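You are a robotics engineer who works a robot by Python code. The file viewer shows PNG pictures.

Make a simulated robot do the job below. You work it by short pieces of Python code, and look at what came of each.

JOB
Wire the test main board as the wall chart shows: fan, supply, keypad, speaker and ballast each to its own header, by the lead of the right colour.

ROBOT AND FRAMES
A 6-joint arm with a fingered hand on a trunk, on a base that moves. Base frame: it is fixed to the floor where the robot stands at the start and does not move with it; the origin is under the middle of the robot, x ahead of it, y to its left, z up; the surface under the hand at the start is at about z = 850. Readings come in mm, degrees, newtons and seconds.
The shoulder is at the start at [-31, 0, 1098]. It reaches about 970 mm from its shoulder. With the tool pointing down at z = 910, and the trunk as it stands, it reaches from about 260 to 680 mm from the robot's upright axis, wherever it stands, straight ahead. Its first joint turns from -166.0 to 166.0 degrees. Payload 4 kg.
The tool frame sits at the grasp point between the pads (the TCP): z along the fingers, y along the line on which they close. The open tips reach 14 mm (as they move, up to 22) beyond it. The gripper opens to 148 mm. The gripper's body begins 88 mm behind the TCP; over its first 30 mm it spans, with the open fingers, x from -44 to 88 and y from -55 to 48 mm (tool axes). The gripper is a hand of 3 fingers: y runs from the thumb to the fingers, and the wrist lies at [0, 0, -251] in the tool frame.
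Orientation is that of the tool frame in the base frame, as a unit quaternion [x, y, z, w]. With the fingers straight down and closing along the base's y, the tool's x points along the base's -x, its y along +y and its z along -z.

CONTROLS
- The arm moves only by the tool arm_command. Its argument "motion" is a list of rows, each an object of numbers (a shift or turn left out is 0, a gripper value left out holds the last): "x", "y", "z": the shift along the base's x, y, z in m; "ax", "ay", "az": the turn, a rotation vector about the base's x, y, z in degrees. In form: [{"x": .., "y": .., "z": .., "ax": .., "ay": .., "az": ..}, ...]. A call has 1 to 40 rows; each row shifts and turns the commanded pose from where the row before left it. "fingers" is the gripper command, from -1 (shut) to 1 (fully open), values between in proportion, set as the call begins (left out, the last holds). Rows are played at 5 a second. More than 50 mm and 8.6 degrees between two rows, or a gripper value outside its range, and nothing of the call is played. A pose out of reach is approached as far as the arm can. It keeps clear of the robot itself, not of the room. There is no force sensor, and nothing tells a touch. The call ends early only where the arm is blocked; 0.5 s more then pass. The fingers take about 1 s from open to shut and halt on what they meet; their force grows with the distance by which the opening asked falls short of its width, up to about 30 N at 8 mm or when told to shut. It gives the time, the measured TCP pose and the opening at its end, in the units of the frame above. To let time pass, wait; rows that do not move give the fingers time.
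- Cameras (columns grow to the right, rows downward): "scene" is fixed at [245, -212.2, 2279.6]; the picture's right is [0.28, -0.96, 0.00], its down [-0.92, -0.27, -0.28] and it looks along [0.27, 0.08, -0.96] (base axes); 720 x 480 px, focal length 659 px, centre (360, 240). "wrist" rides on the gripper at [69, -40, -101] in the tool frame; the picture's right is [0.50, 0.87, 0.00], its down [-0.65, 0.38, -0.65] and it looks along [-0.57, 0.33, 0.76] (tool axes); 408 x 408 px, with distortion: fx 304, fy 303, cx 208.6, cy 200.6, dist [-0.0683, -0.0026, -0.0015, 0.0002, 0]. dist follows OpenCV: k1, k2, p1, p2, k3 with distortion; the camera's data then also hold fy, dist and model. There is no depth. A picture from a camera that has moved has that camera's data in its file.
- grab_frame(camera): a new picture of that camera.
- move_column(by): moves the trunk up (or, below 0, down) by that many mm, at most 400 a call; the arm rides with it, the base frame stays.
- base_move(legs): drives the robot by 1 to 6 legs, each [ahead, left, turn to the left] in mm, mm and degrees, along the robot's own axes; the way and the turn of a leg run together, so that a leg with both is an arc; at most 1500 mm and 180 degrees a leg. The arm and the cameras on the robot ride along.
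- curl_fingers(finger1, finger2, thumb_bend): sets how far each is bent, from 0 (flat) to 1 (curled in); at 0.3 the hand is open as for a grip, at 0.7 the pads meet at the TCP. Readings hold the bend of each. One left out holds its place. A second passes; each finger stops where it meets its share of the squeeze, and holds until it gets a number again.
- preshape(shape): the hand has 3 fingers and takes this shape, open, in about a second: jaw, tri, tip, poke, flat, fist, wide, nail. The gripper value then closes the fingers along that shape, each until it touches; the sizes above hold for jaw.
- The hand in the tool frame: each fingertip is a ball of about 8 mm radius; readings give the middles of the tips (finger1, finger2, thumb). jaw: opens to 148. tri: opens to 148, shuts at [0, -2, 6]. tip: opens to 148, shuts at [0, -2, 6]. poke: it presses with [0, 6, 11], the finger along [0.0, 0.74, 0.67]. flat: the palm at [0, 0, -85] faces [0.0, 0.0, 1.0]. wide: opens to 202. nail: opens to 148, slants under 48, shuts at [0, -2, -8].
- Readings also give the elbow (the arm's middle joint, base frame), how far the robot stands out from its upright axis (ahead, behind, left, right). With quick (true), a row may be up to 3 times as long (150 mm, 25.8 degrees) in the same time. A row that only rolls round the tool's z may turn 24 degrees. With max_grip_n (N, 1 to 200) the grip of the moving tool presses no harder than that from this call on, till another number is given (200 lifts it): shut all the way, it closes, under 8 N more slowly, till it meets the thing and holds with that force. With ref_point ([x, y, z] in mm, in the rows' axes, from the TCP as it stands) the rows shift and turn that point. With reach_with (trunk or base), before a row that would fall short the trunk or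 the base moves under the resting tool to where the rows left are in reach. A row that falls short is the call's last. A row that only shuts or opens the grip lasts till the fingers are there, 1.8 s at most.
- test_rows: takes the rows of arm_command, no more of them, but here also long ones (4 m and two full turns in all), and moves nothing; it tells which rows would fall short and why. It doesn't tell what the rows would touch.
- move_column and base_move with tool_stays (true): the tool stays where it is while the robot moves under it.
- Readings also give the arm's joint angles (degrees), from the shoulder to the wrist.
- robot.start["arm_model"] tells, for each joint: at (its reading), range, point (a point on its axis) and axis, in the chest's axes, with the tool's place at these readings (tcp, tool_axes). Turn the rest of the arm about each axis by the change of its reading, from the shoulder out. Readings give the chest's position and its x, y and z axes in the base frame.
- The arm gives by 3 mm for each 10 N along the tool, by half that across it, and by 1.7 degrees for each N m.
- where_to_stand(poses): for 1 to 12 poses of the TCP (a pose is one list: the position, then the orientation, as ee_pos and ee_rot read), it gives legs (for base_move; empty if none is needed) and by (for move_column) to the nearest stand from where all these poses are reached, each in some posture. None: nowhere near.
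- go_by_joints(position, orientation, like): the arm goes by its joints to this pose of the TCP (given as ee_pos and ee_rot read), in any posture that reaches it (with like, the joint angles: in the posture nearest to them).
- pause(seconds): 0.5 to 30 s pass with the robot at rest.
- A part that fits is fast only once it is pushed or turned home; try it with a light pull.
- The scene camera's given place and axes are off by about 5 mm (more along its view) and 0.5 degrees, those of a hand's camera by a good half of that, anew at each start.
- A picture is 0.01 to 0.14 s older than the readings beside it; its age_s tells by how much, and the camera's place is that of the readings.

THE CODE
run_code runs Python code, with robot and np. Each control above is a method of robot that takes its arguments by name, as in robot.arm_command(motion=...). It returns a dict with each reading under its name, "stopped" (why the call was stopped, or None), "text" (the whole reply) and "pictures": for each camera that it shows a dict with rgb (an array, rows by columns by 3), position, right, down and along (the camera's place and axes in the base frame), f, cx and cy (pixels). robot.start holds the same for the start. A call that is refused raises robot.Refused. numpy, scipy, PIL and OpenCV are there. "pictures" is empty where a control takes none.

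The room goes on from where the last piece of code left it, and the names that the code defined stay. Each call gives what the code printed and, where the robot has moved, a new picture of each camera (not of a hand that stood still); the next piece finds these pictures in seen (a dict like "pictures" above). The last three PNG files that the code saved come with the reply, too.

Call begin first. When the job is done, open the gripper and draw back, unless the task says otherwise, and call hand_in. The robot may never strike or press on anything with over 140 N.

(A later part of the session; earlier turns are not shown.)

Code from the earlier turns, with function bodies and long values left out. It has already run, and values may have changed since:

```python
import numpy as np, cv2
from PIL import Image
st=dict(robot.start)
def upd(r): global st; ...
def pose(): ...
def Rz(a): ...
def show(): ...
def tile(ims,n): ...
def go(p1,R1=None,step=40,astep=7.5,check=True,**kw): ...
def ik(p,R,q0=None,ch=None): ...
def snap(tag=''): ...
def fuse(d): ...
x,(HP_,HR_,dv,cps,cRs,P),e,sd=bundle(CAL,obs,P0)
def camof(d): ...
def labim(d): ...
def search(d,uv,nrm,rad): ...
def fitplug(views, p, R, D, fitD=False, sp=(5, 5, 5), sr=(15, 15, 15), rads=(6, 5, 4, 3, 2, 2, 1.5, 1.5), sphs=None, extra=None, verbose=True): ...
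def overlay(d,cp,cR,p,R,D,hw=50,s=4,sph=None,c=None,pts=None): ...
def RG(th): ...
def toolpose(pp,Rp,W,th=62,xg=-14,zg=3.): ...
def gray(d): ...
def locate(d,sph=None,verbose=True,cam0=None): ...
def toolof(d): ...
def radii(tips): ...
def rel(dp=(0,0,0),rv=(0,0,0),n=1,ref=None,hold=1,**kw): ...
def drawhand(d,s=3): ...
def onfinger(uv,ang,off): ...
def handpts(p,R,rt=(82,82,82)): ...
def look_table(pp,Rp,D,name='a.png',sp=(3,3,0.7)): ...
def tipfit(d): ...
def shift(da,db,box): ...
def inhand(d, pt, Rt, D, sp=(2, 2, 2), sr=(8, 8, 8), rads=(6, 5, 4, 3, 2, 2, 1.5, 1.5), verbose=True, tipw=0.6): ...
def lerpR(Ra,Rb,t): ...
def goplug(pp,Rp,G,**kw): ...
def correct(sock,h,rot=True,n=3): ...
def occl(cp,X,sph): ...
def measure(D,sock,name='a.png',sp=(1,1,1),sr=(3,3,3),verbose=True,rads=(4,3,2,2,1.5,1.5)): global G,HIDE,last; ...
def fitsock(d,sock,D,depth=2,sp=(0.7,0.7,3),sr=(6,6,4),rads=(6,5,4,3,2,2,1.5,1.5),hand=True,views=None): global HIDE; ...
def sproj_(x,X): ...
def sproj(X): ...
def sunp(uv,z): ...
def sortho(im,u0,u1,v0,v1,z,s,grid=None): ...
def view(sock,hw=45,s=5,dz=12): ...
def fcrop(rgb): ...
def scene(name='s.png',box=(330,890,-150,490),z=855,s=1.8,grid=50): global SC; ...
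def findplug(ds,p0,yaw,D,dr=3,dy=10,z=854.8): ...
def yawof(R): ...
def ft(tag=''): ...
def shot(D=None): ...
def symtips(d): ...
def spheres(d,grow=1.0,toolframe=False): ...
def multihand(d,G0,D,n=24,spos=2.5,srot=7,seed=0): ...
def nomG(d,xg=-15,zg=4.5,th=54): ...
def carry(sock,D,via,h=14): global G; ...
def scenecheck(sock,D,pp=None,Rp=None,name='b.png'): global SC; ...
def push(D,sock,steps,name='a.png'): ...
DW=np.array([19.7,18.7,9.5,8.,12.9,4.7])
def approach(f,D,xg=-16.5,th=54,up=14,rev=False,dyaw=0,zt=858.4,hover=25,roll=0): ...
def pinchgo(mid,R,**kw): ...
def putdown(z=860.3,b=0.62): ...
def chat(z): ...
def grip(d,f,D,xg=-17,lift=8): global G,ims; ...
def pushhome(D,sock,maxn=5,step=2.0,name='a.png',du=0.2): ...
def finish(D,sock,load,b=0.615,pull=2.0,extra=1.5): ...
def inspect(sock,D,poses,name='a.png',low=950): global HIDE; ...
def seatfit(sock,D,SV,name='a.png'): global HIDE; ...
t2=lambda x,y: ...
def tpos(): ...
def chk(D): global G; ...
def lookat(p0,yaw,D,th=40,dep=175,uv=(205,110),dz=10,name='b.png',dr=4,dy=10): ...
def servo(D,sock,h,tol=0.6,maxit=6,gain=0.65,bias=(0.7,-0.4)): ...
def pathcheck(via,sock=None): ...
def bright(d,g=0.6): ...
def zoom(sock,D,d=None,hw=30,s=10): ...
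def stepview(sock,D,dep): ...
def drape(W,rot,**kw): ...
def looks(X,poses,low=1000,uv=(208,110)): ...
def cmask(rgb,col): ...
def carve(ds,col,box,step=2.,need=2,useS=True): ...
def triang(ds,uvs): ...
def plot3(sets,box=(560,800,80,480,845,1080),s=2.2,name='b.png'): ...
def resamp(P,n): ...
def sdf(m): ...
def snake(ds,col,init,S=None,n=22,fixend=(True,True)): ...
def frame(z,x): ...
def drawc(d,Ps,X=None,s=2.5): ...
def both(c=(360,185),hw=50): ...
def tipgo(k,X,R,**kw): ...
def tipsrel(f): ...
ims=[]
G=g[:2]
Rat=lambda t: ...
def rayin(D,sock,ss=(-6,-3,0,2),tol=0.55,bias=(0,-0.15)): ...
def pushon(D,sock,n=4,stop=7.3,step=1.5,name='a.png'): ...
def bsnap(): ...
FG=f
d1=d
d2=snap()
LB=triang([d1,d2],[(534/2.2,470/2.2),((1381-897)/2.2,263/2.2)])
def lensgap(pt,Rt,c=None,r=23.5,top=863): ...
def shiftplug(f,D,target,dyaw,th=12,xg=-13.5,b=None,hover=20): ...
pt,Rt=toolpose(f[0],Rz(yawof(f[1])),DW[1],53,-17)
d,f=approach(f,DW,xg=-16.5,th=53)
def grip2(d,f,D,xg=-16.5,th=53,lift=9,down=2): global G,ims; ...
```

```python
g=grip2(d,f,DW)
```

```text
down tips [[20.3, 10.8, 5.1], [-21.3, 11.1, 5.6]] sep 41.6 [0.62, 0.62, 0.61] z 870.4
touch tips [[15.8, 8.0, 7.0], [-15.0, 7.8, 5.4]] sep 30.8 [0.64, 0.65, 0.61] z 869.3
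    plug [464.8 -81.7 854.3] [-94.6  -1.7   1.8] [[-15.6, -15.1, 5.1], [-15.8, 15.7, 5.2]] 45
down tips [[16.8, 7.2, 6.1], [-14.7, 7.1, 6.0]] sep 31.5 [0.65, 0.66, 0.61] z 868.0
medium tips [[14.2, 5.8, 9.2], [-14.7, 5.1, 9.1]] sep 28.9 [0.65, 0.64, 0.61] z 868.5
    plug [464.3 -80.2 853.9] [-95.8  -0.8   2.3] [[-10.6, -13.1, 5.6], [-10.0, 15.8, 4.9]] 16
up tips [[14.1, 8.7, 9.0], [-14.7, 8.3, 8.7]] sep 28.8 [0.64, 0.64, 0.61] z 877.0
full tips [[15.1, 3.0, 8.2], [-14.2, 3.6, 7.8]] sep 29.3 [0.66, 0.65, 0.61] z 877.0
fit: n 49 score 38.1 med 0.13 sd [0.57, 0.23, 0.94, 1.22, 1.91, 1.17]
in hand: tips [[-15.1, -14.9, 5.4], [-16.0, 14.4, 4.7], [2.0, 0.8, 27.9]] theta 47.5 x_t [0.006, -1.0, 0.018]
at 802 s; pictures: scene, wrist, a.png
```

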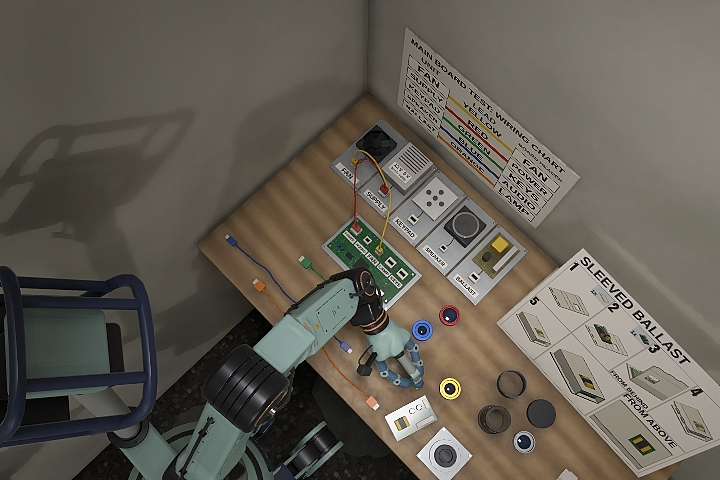

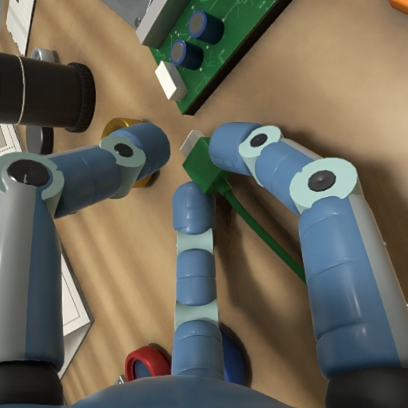

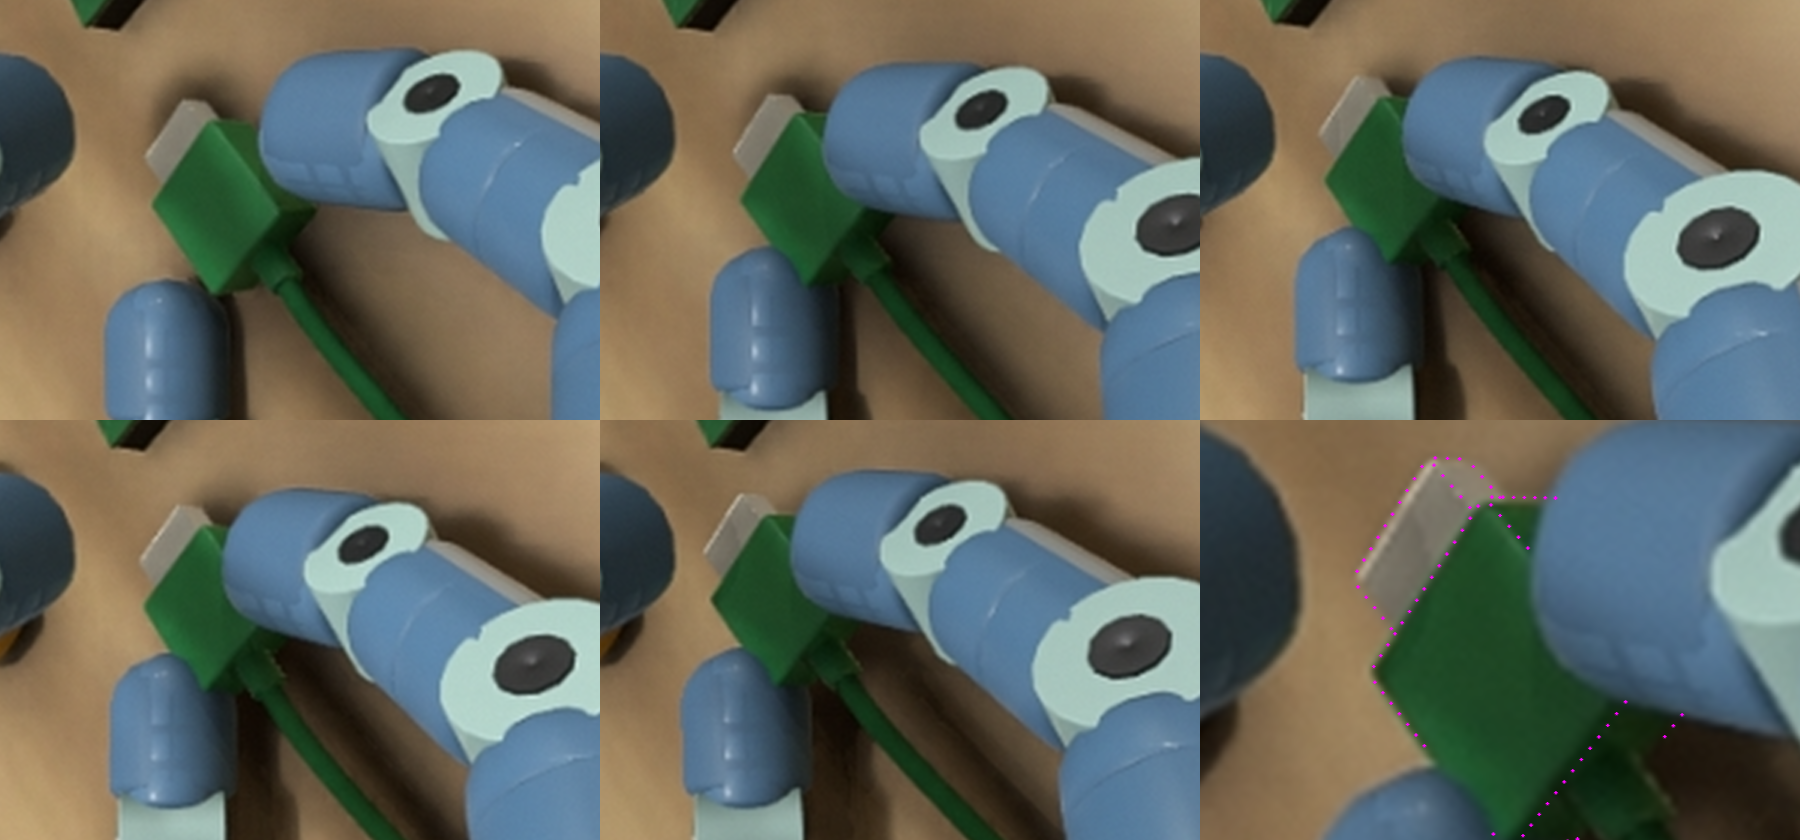

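```python
via=[(0,[466,-75,890]),(0.33,[495,-40,930]),(0.66,[545,30,945]),(1,[595,90,930])]
pathcheck(via,'KEYS')
carry('KEYS',DW,via)
```

```text
0 [466 -75 890] [-8.0, 10.0, 0.0, 112.0, -55.0, 75.0, -45.0] 0.0 [879. 210. 556.]
0.33 [495 -40 930] [-1.0, 1.0, 0.0, 103.0, -32.0, 66.0, -40.0] 0.0 [925. 158. 559.]
0.66 [545  30 945] [2.0, -5.0, 0.0, 106.0, -11.0, 49.0, -25.0] 0.0 [949. 141. 581.]
1 [595  90 930] [-0.0, -8.0, 0.0, 121.0, 1.0, 11.0, -2.0] 0.0 [921. 177. 603.]
1 [611. 101. 877.] [-2.0, -1.0, 0.0, 123.0, -25.0, 3.0, 25.0] 0.0 [868. 189. 619.]
fit: n 52 score 41.3 med 0.15 sd [0.45, 0.21, 0.77, 1.0, 1.56, 1.2]
in hand: tips [[-16.4, -14.7, 5.4], [-16.5, 14.5, 3.0], [-1.0, 2.0, 28.4]] theta 52.7 x_t [-0.02, -0.997, 0.075]
 tips [[15.1, 3.0, 8.2], [-14.2, 3.6, 7.8]] sep 29.3 [0.66, 0.65, 0.61] z 952.0
locate: n 90 in 87 med 0.1 corr [0.24, 0.14, -0.69, -0.07, -0.02, -0.07] sd [0.1, 0.1, 0.14]
fit: n 55 score 40.4 med 0.23 sd [0.43, 0.21, 0.75, 0.97, 1.6, 1.23]
in hand: tips [[-16.6, -14.8, 5.6], [-16.6, 14.4, 3.2], [-0.9, 1.7, 28.5]] theta 52.3 x_t [-0.024, -0.997, 0.073]
nose-socket [-0.93, -2.24, 12.46] turn [0.3, -0.0, -0.2] score 40 nloc 87 tool [598.0, 98.4, 918.5] G [-0.5, -3.4, 23.7]
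[0.5, -2.0, 0.0, 117.0, 15.2, 15.2, -17.8]
at 812 s; pictures: scene, wrist, a.png
```

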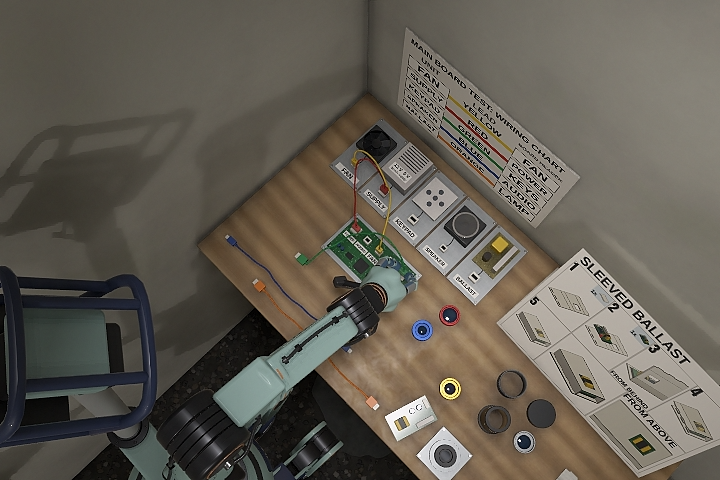

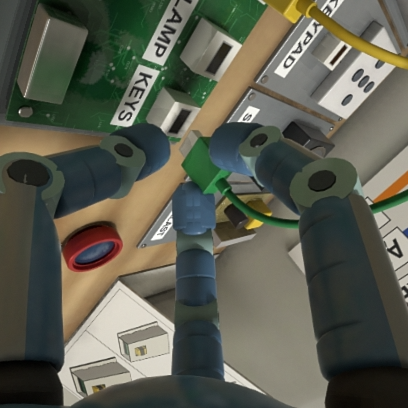

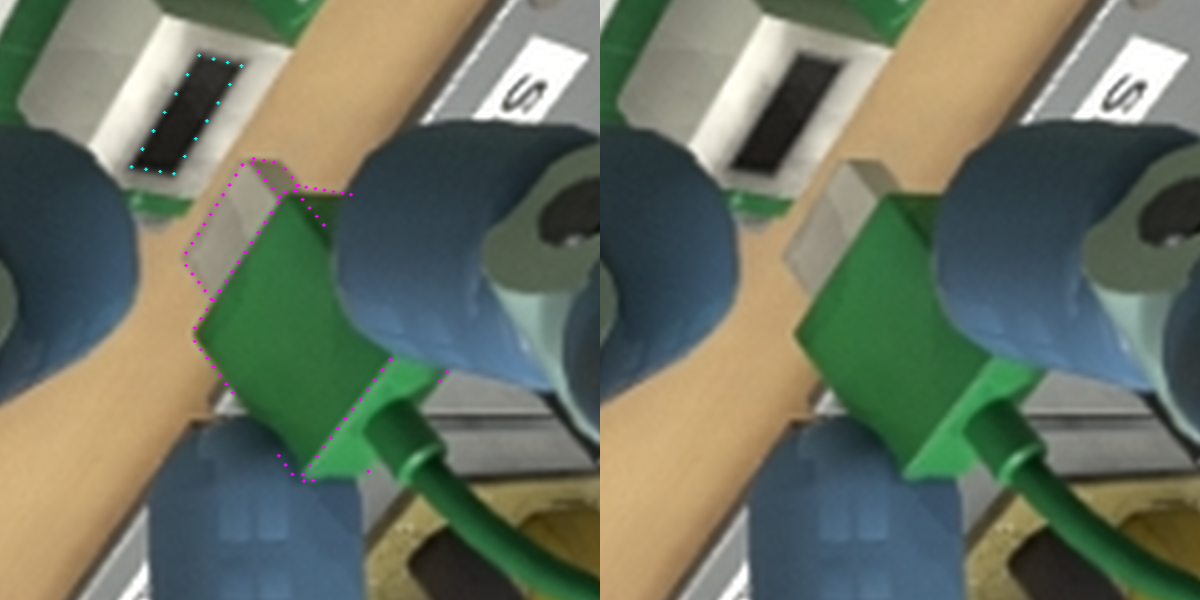

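```python
correct('KEYS',7,n=3);measure(DW,'KEYS',None,verbose=False,sr=(2,2,2),sp=(.6,.6,.6))
Zs=rayin(DW,'KEYS',(-5,0),tol=0.65);z_start=last['p'][2]
for dp in ([0.6,-0.5,-1.2],[0.5,-0.3,-1.5]):
    rel(dp,n=2,hold=2);measure(DW,'KEYS',None,verbose=False,sr=(2,2,2),sp=(.5,.5,.5));Zs.append(zoom('KEYS',DW));ft()
Image.fromarray(tile(Zs,2)).save('a.png')
```

```text
nose-socket [0.24, 0.71, 6.53] turn [0.5, 0.5, -0.3] score 39 nloc 84 tool [599.0, 101.4, 912.5] G [-0.5, -3.4, 23.7]
nose-socket [-2.79, 1.79, 3.42] turn [0.4, 0.1, -0.3] score 43 nloc 83 tool [596.2, 102.4, 909.4] G [-0.5, -3.4, 23.7]
 s -5 ray [ 0.7 -0.4 -0.6]
nose-socket [0.03, 0.6, 0.56] turn [0.5, 0.3, -0.4] score 35 nloc 80 tool [598.9, 101.3, 906.5] G [-0.5, -3.4, 23.7]
nose-socket [0.01, 0.64, 0.56] turn [0.6, 0.5, -0.4] score 36 nloc 81 tool [598.8, 101.4, 906.5] G [-0.6, -3.3, 23.7]
nose-socket [0.01, -0.76, 0.61] turn [0.7, 0.5, -0.4] score 36 nloc 72 tool [598.8, 100.0, 906.6] G [-0.6, -3.3, 23.8]
nose-socket [0.01, -0.76, 0.59] turn [0.7, 0.6, -0.4] score 36 nloc 74 tool [598.8, 100.0, 906.5] G [-0.6, -3.3, 23.8]
nose-socket [-0.73, -0.12, -0.45] turn [0.8, 0.6, -0.3] score 32 nloc 79 tool [598.0, 100.7, 905.5] G [-0.6, -3.3, 23.8]
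 s 0 ray [ 0.7 -0.4 -0.6]
nose-socket [0.44, -0.27, -1.18] turn [0.8, -0.0, -0.2] score 32 nloc 76 tool [599.4, 100.6, 904.8] G [-0.7, -3.4, 23.7]
 tips [[15.1, 3.0, 8.2], [-14.2, 3.6, 7.8]] sep 29.3 [0.66, 0.66, 0.61] z 905.5
nose-socket [1.0, -0.82, -1.5] turn [0.8, -1.3, -0.2] score 32 nloc 75 tool [599.8, 100.0, 904.1] G [-0.7, -3.0, 23.6]
 tips [[14.8, 3.9, 7.6], [-14.2, 3.6, 7.8]] sep 29.0 [0.65, 0.66, 0.61] z 905.7
at 820 s; pictures: scene, wrist, a.png
```

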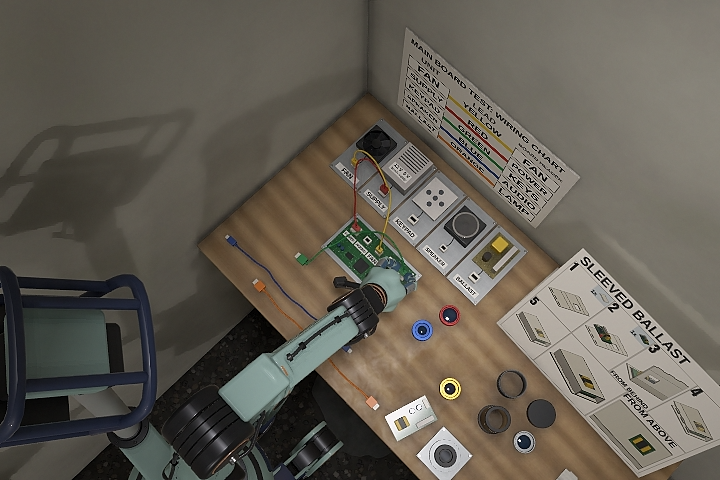

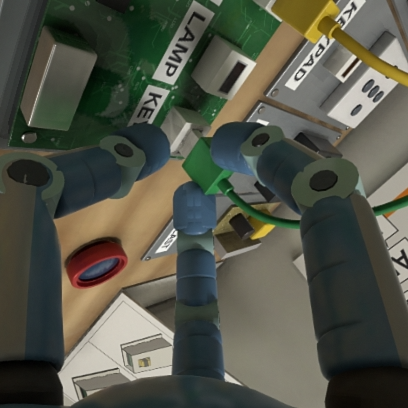

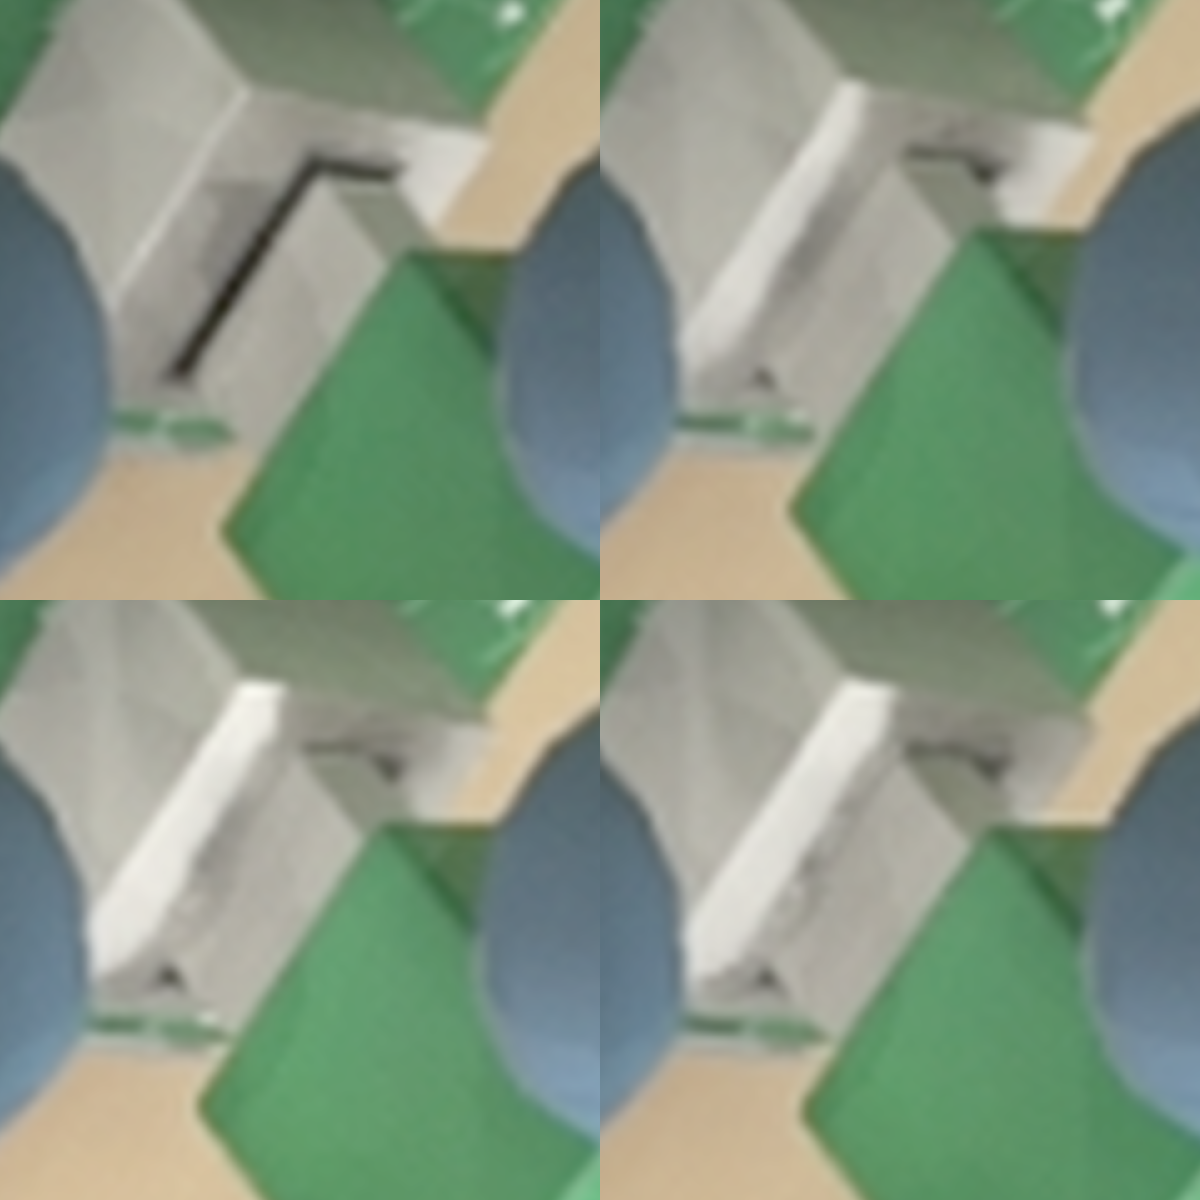

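```python
Zs=[]
for dp in ([0.9,0,1.2],[0.2,0,-1.5],[0.2,0,-1.5]):
    rel(dp,n=2,hold=2);measure(DW,'KEYS',None,verbose=False,sr=(2,2,2),sp=(.5,.5,.5));Zs.append(zoom('KEYS',DW));ft()
Image.fromarray(tile(Zs,3)).save('a.png')
```

```text
nose-socket [2.3, -1.16, -1.46] turn [0.1, 0.6, -0.1] score 31 nloc 75 tool [600.5, 99.3, 904.2] G [-0.4, -2.7, 23.9]
 tips [[14.8, 3.9, 7.6], [-14.2, 3.6, 7.8]] sep 29.0 [0.65, 0.66, 0.61] z 904.1
nose-socket [2.62, -0.86, -2.35] turn [0.3, 0.5, 0.1] score 32 nloc 72 tool [600.8, 99.9, 903.2] G [-0.6, -2.7, 23.8]
 tips [[14.8, 3.9, 7.6], [-14.2, 3.6, 7.8]] sep 29.0 [0.65, 0.66, 0.61] z 903.5
nose-socket [2.55, -1.04, -2.52] turn [0.2, 1.1, 0.4] score 31 nloc 71 tool [600.4, 99.8, 902.6] G [-0.7, -2.2, 23.7]
 tips [[14.8, 3.9, 7.6], [-14.2, 3.6, 7.8]] sep 29.0 [0.65, 0.66, 0.61] z 903.0
at 823 s; pictures: scene, wrist, a.png
```

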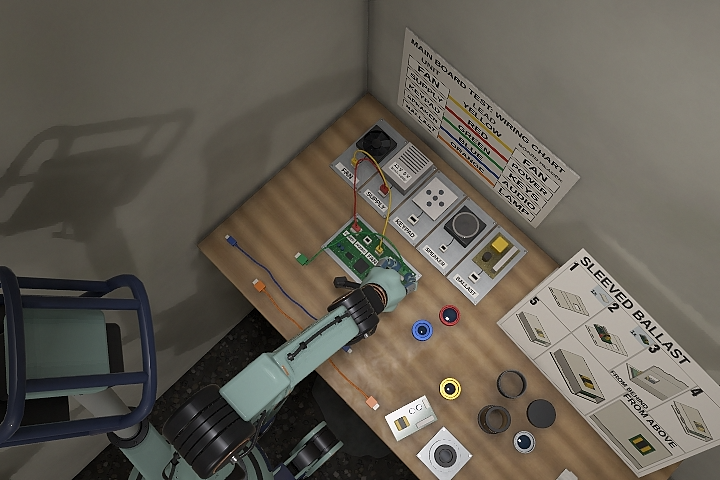

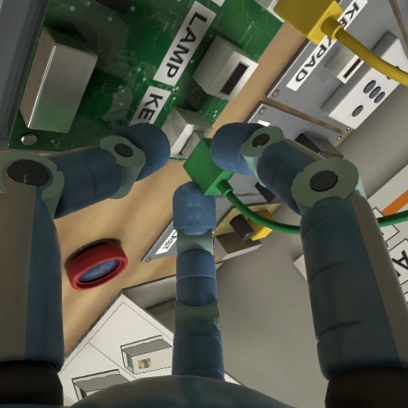

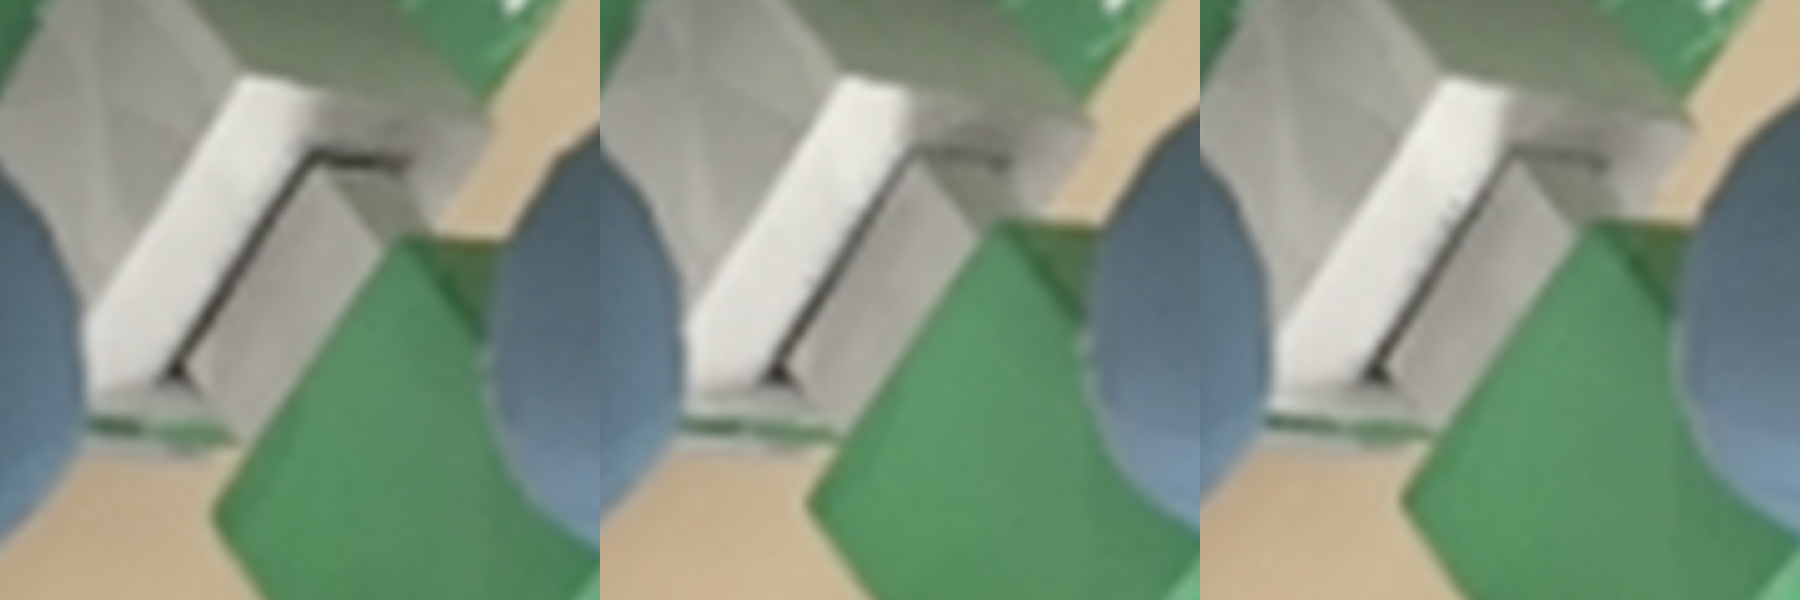

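```python
tot=4.5+pushon(DW,'KEYS',5,stop=7.6);print(tot,z_start-last['p'][2])
```

```text
nose-socket [3.12, -1.42, -3.13] turn [-0.7, -1.2, 2.4] score 29 nloc 72 tool [601.5, 99.6, 901.4] G [-1.1, -2.1, 23.0]
    tips [[14.3, 4.9, 7.8], [-14.2, 3.6, 7.8]] sep 28.5 [0.65, 0.65, 0.61] z 901.8
nose-socket [2.71, -1.47, -3.33] turn [-1.3, -0.6, 4.0] score 30 nloc 69 tool [600.7, 99.3, 900.8] G [-0.9, -1.6, 22.9]
    tips [[14.3, 4.9, 7.8], [-14.2, 3.6, 7.8]] sep 28.5 [0.65, 0.65, 0.61] z 899.8
nose-socket [2.94, -1.47, -4.9] turn [-2.3, -1.5, 4.2] score 32 nloc 71 tool [601.2, 99.1, 899.0] G [-0.9, -1.5, 22.6]
    tips [[13.9, 6.3, 8.3], [-14.9, 4.1, 8.4]] sep 28.9 [0.65, 0.65, 0.61] z 898.5
nose-socket [2.52, -1.12, -5.1] turn [-2.2, 0.2, 3.0] score 34 nloc 68 tool [600.0, 99.9, 898.2] G [-1.2, -0.9, 22.4]
    tips [[13.9, 6.3, 8.3], [-16.2, 4.6, 8.1]] sep 30.1 [0.65, 0.65, 0.61] z 898.5
nose-socket [2.56, -1.05, -7.79] turn [-2.6, 0.6, 3.1] score 19 nloc 63 tool [600.1, 99.8, 895.7] G [-1.2, -1.0, 22.5]
    tips [[13.9, 6.3, 8.3], [-16.2, 4.6, 8.1]] sep 30.1 [0.65, 0.65, 0.61] z 897.1
12.0 9.829084758785143
at 828 s; pictures: scene, wrist, a.png
```

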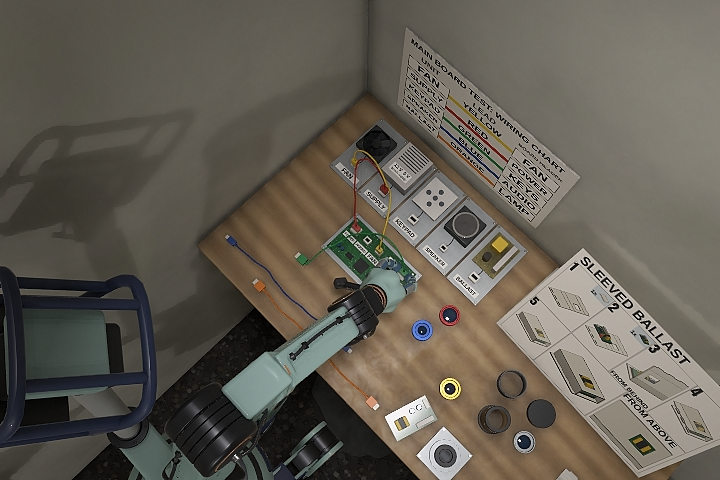

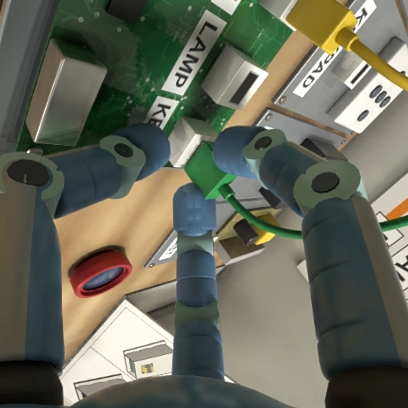

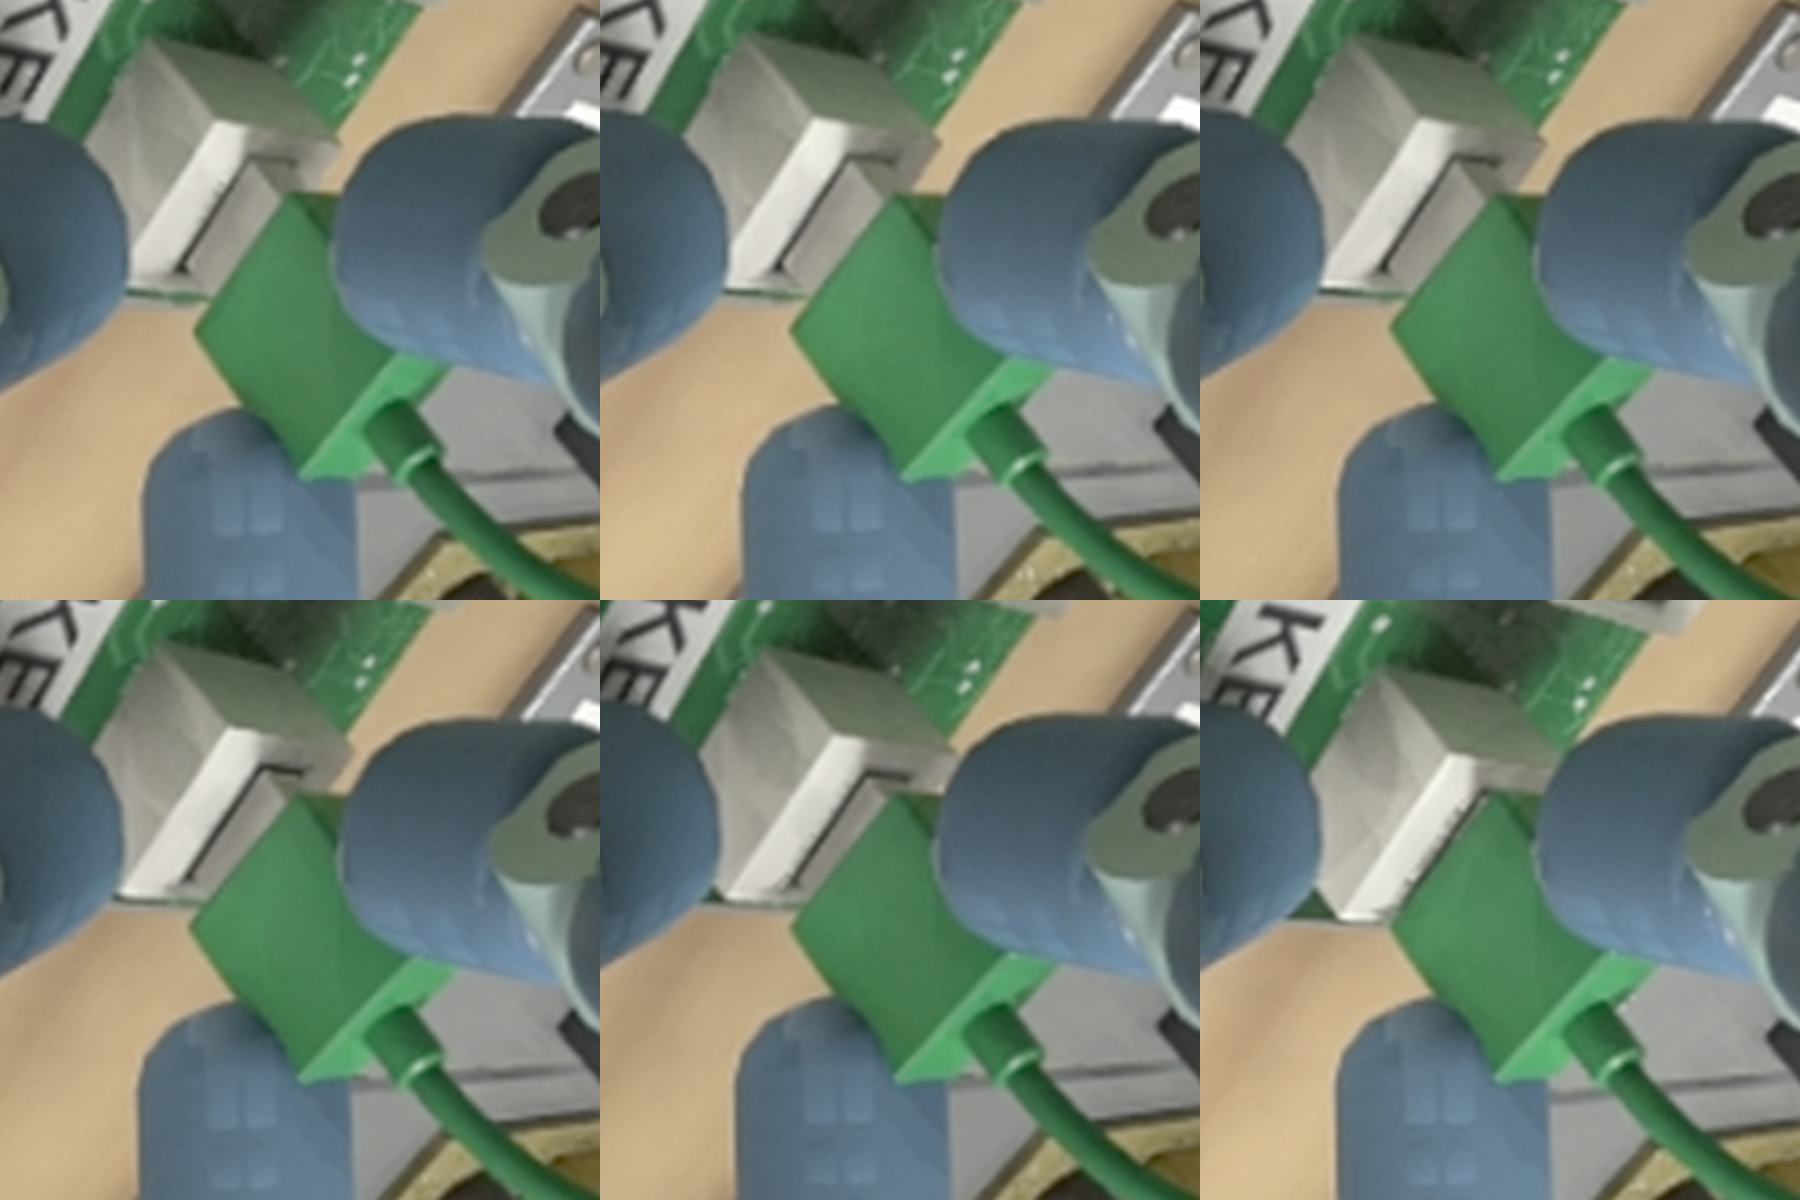

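```python
f=finish(DW,'KEYS',1.2,b=0.605,pull=1.5,extra=3.0)
```

```text
nose-socket [2.67, -1.22, -9.52] turn [0.1, 0.8, 1.8] score 12 nloc 68 tool [600.2, 100.6, 893.3] G [-1.7, -0.7, 21.9]
nose-socket [3.74, -0.44, -7.31] turn [0.4, 2.2, 3.1] score 9 nloc 67 tool [601.6, 100.8, 895.6] G [-1.1, -1.0, 21.8]
open tips [[23.5, 12.6, 5.8], [-24.6, 12.5, 7.2]] sep 48.1 [0.6, 0.6, 0.61] z 893.7
tool [601.8, 100.8, 893.7] tips [[23.5, 12.6, 5.8], [-24.6, 12.5, 7.2]] [0.6, 0.6, 0.61]
fit: n 58 score 38.4 med 0.33 sd [0.33, 0.24, 0.31, 0.69, 1.06, 1.15]
KEYS nose-socket [0.18, -0.05, -8.15] lean [-0.3, 0.4, 3.1] tips [[-20.4, -23.6, -3.6], [-18.2, 24.4, -5.5], [3.4, 0.2, 25.9]]
at 832 s; pictures: scene, wrist, a.png
```

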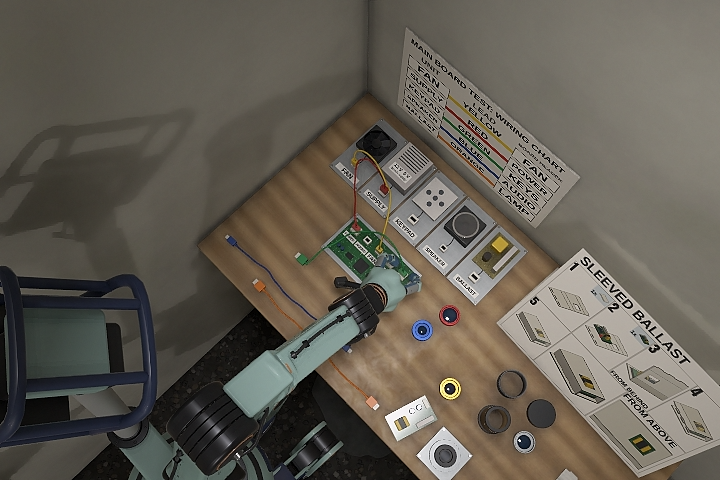

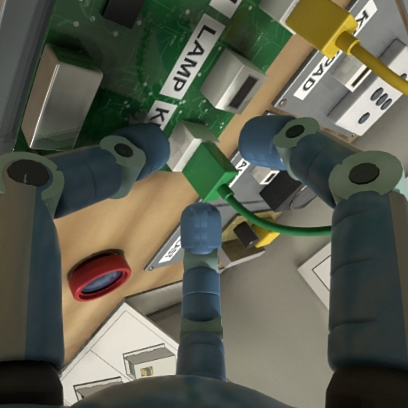

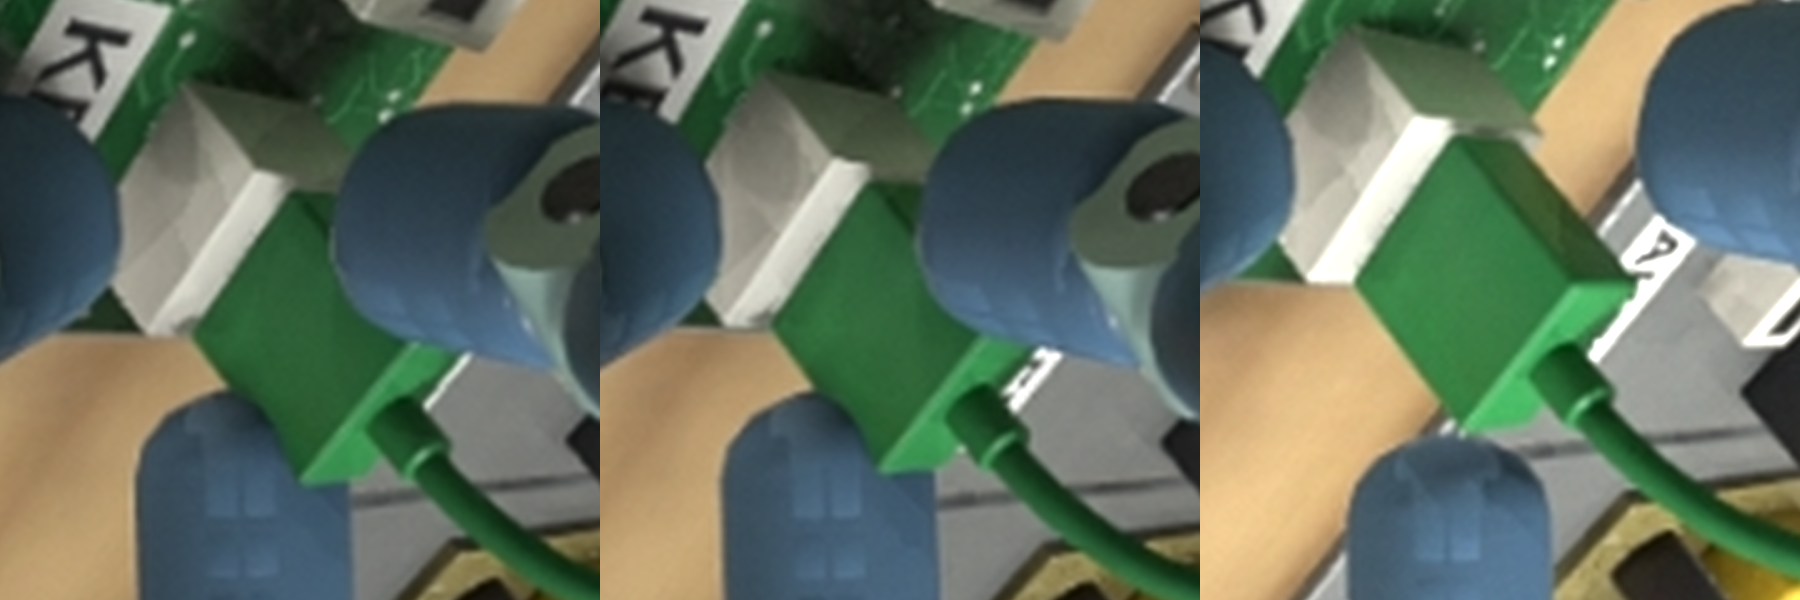

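```python
def backout(dv=0,name='a.png'):
    global Zs
    Zs=[]
    rel([-12,0,8],n=3);bsnap()
    rel([-13,dv*0.3,10],n=3);bsnap()
    upd(robot.arm_command(motion=[{}]*4,fingers=-0.93,max_grip_n=5));ft();bsnap()
    rel([-14,dv*0.7,12],n=3);bsnap()
    Image.fromarray(tile(Zs,4)).save(name)
backout(-12)
```

```text
tips [[8.8, 4.9, 5.7], [-8.9, 5.0, 6.3]] sep 17.7 [0.69, 0.69, 0.69] z 912.2
at 837 s; pictures: scene, wrist, a.png
```

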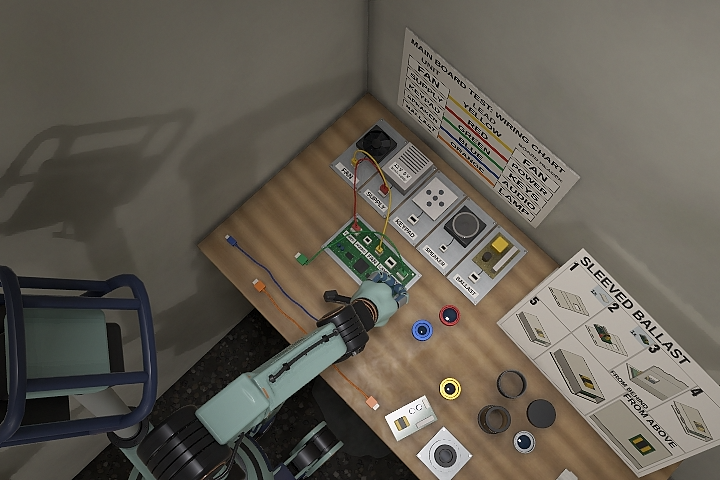

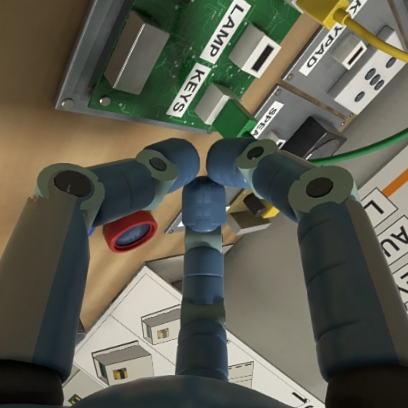

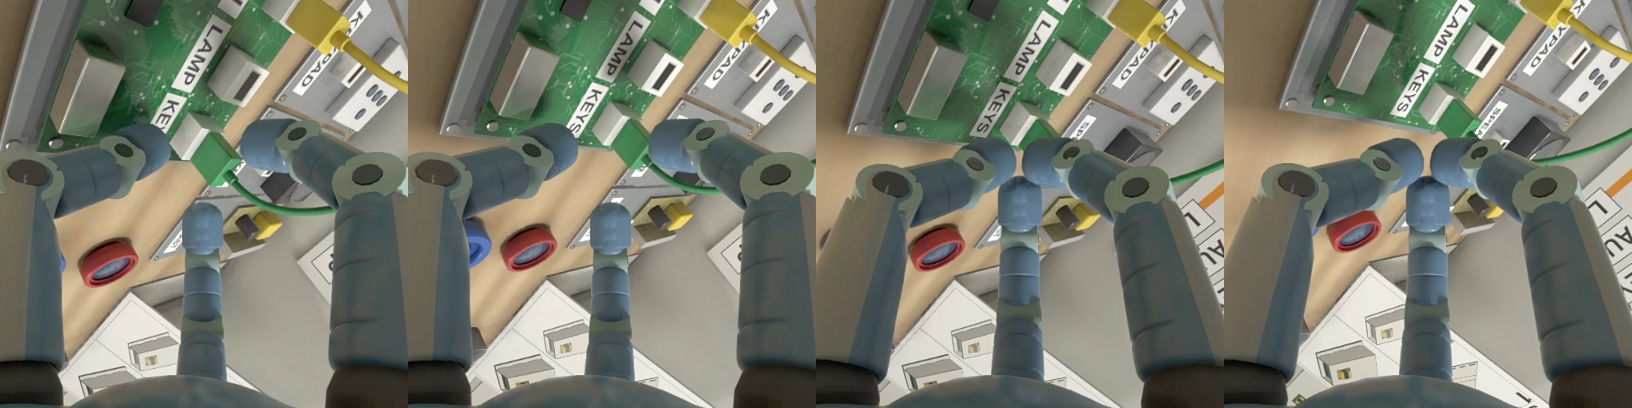

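```python
rel([-20,-10,30],n=3);rel([-20,0,60],n=3)
upd(robot.arm_command(motion=[{}]*3,fingers=-0.5,max_grip_n=200))
scene('b.png')
```

```text
at 840 s; pictures: scene, wrist, b.png
```

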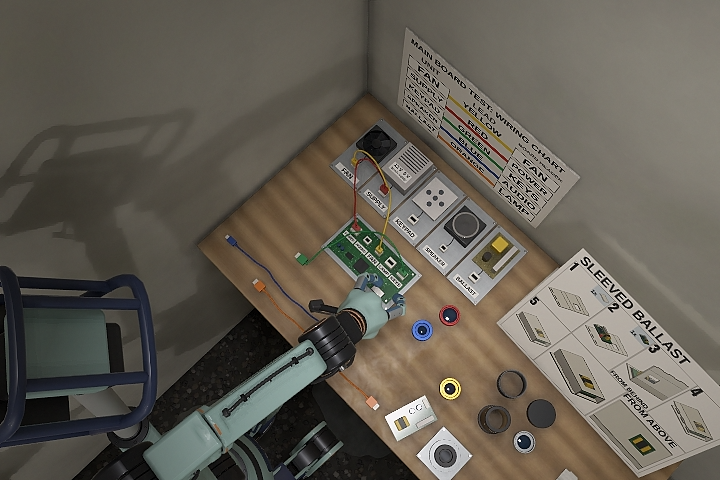

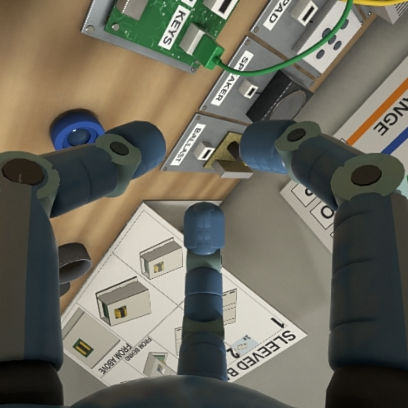

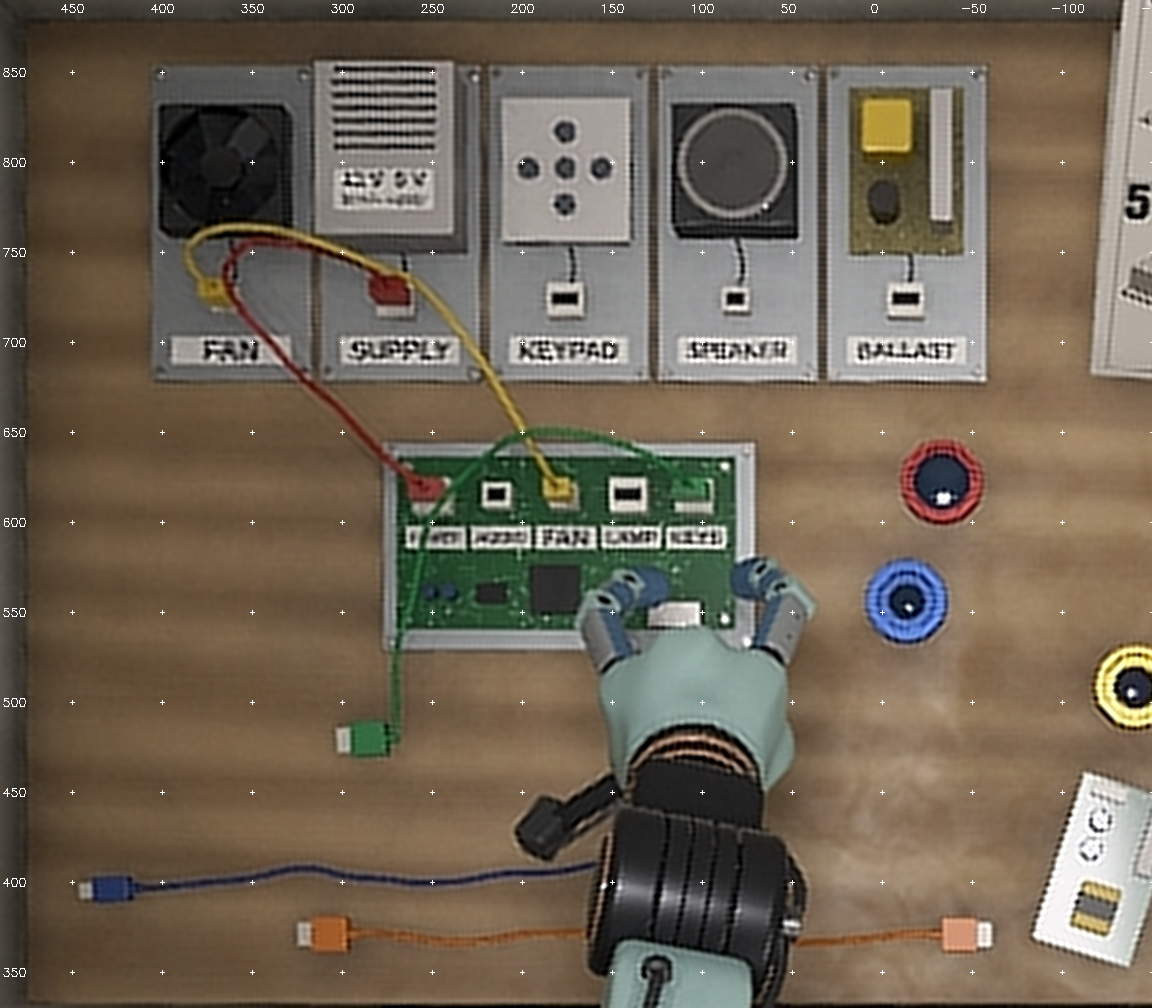

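```python
R=Rz(90)@RG(12)
go([470,200,1040],Rz(130)@RG(5));go([470,275,1000],R)
d,f=lookat([479.5,294],90,DW,th=12,dep=200,dz=0);FG=f
for P,yw in (([490,375],115),([490,375],130),([470,370],140),([460,350],150)):
    pt,Rt=toolpose(np.r_[P,854.8],Rz(yw),DW[1],53,-17);q,e=ik(pt,Rt,[-20,30,0,80,40,90,60]);print(P,yw,q.round(),round(e,1))
```

```text
look [486.2 270.9 941.9] [926. 324. 575.] (array([-19.4,   2.7,   0. ,  98.7,   8. ,  62.8, 105.4]), np.float64(4.232526877862835e-13))
found [478.3 294.6 855. ] [93.1 -0.3  0.8] score 71
grasp [479.2 278.7 869.6] [848. 306. 571.] (array([  1.3,  13.3,   0. , 114.1,  62.6,  65.8,  44.4]), np.float64(3.705855234580054e-13))
[490, 375] 115 [-10.  25.   0.  92.  51.  76.  51.] 0.0
[490, 375] 130 [-13.  32.   0.  78.  43.  88.  49.] 0.0
[470, 370] 140 [-15.  34.   0.  75.  38.  94.  45.] 0.0
[460, 350] 150 [-15.  36.   0.  71.  33. 100.  40.] 0.0
at 845 s; pictures: scene, wrist, b.png
```

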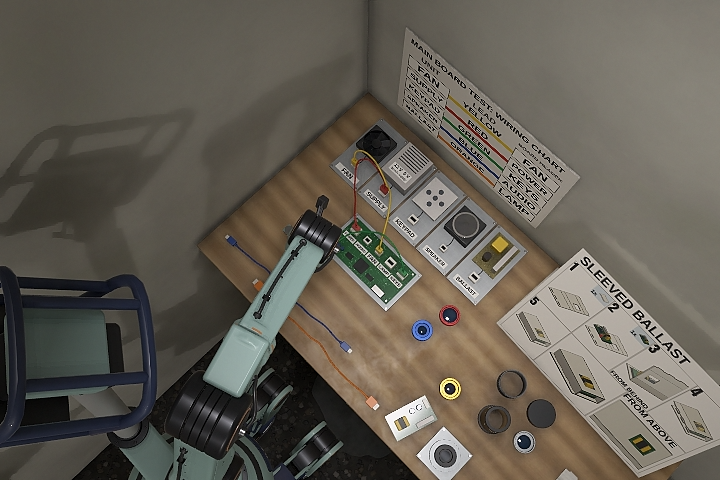

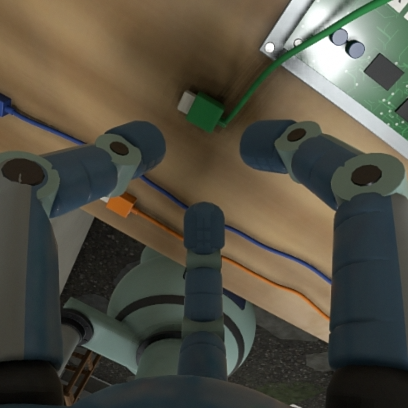

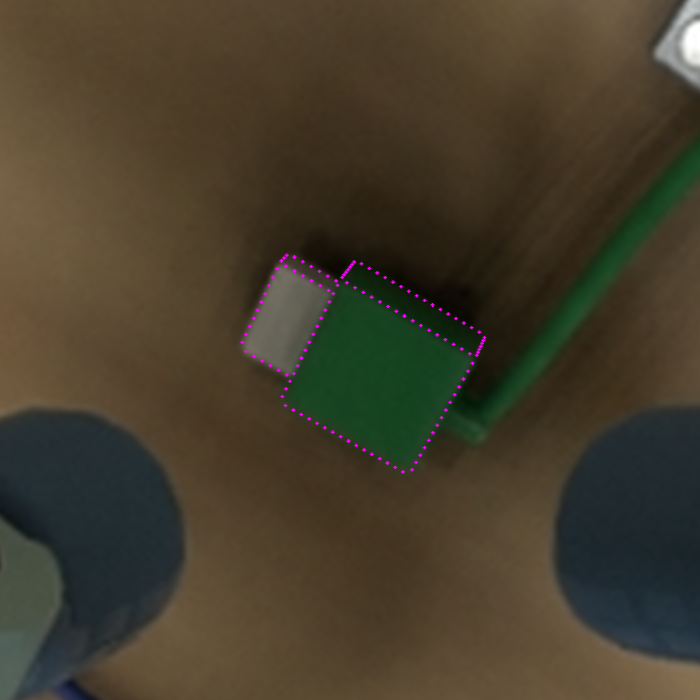

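```python
d,f=shiftplug(FG,DW,[482,368],36,th=8,xg=-13)
pt,Rt=toolpose(f[0],Rz(yawof(f[1])),DW[1],53,-17);print(ik(pt,Rt,[-20,30,0,80,40,90,60]))
```

```text
fit: n 67 score 53.3 med 0.16 sd [0.32, 0.14, 0.55, 0.84, 0.93, 0.7]
plug [477.6 294.2 855.1] 93.6 tips [[-12.0, -21.0, 17.4], [-11.3, 19.5, 15.8]] z 871.7 move [-0.7 -1.4 -9.3]
fit: n 77 score 59.9 med 0.19 sd [0.31, 0.13, 0.5, 0.81, 0.89, 0.64]
plug [479.2 294.  855.3] 93.5 tips [[-14.7, -20.8, 8.4], [-14.1, 19.7, 6.8]] z 862.8 move [-0.6  1.4 -4.4]
fit: n 90 score 69.6 med 0.2 sd [0.28, 0.12, 0.45, 0.78, 0.87, 0.6]
plug [479.  295.1 855.5] 93.5 tips [[-13.8, -20.0, 4.7], [-13.2, 20.5, 3.2]] z 859.4 move [ 0.2  0.5 -1. ]
pinch tips [[14.0, 5.7, 7.2], [-16.9, 8.3, 8.3]] sep 31.0 [0.66, 0.64, 0.61] z 868.4
 tips [[16.0, 5.4, 7.1], [-15.1, 4.9, 10.6]] sep 31.3 [0.65, 0.64, 0.61] z 873.2
 tips [[14.7, 6.5, 6.6], [-11.7, 0.5, 10.6]] sep 27.4 [0.66, 0.66, 0.61] z 875.8
z 866.6204894512218
open tips [[22.4, 10.1, 5.0], [-24.9, 6.1, 10.7]] sep 47.8 [0.61, 0.59, 0.61] z 871.5
found [487.9 367.3 854.9] [124.    0.7  -0.4] score 57
(array([-10.6,  28.7,   0. ,  85.3,  45.4,  83.2,  48.8]), np.float64(3.9272759198045095e-13))
at 861 s; pictures: scene, wrist, a.png
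```

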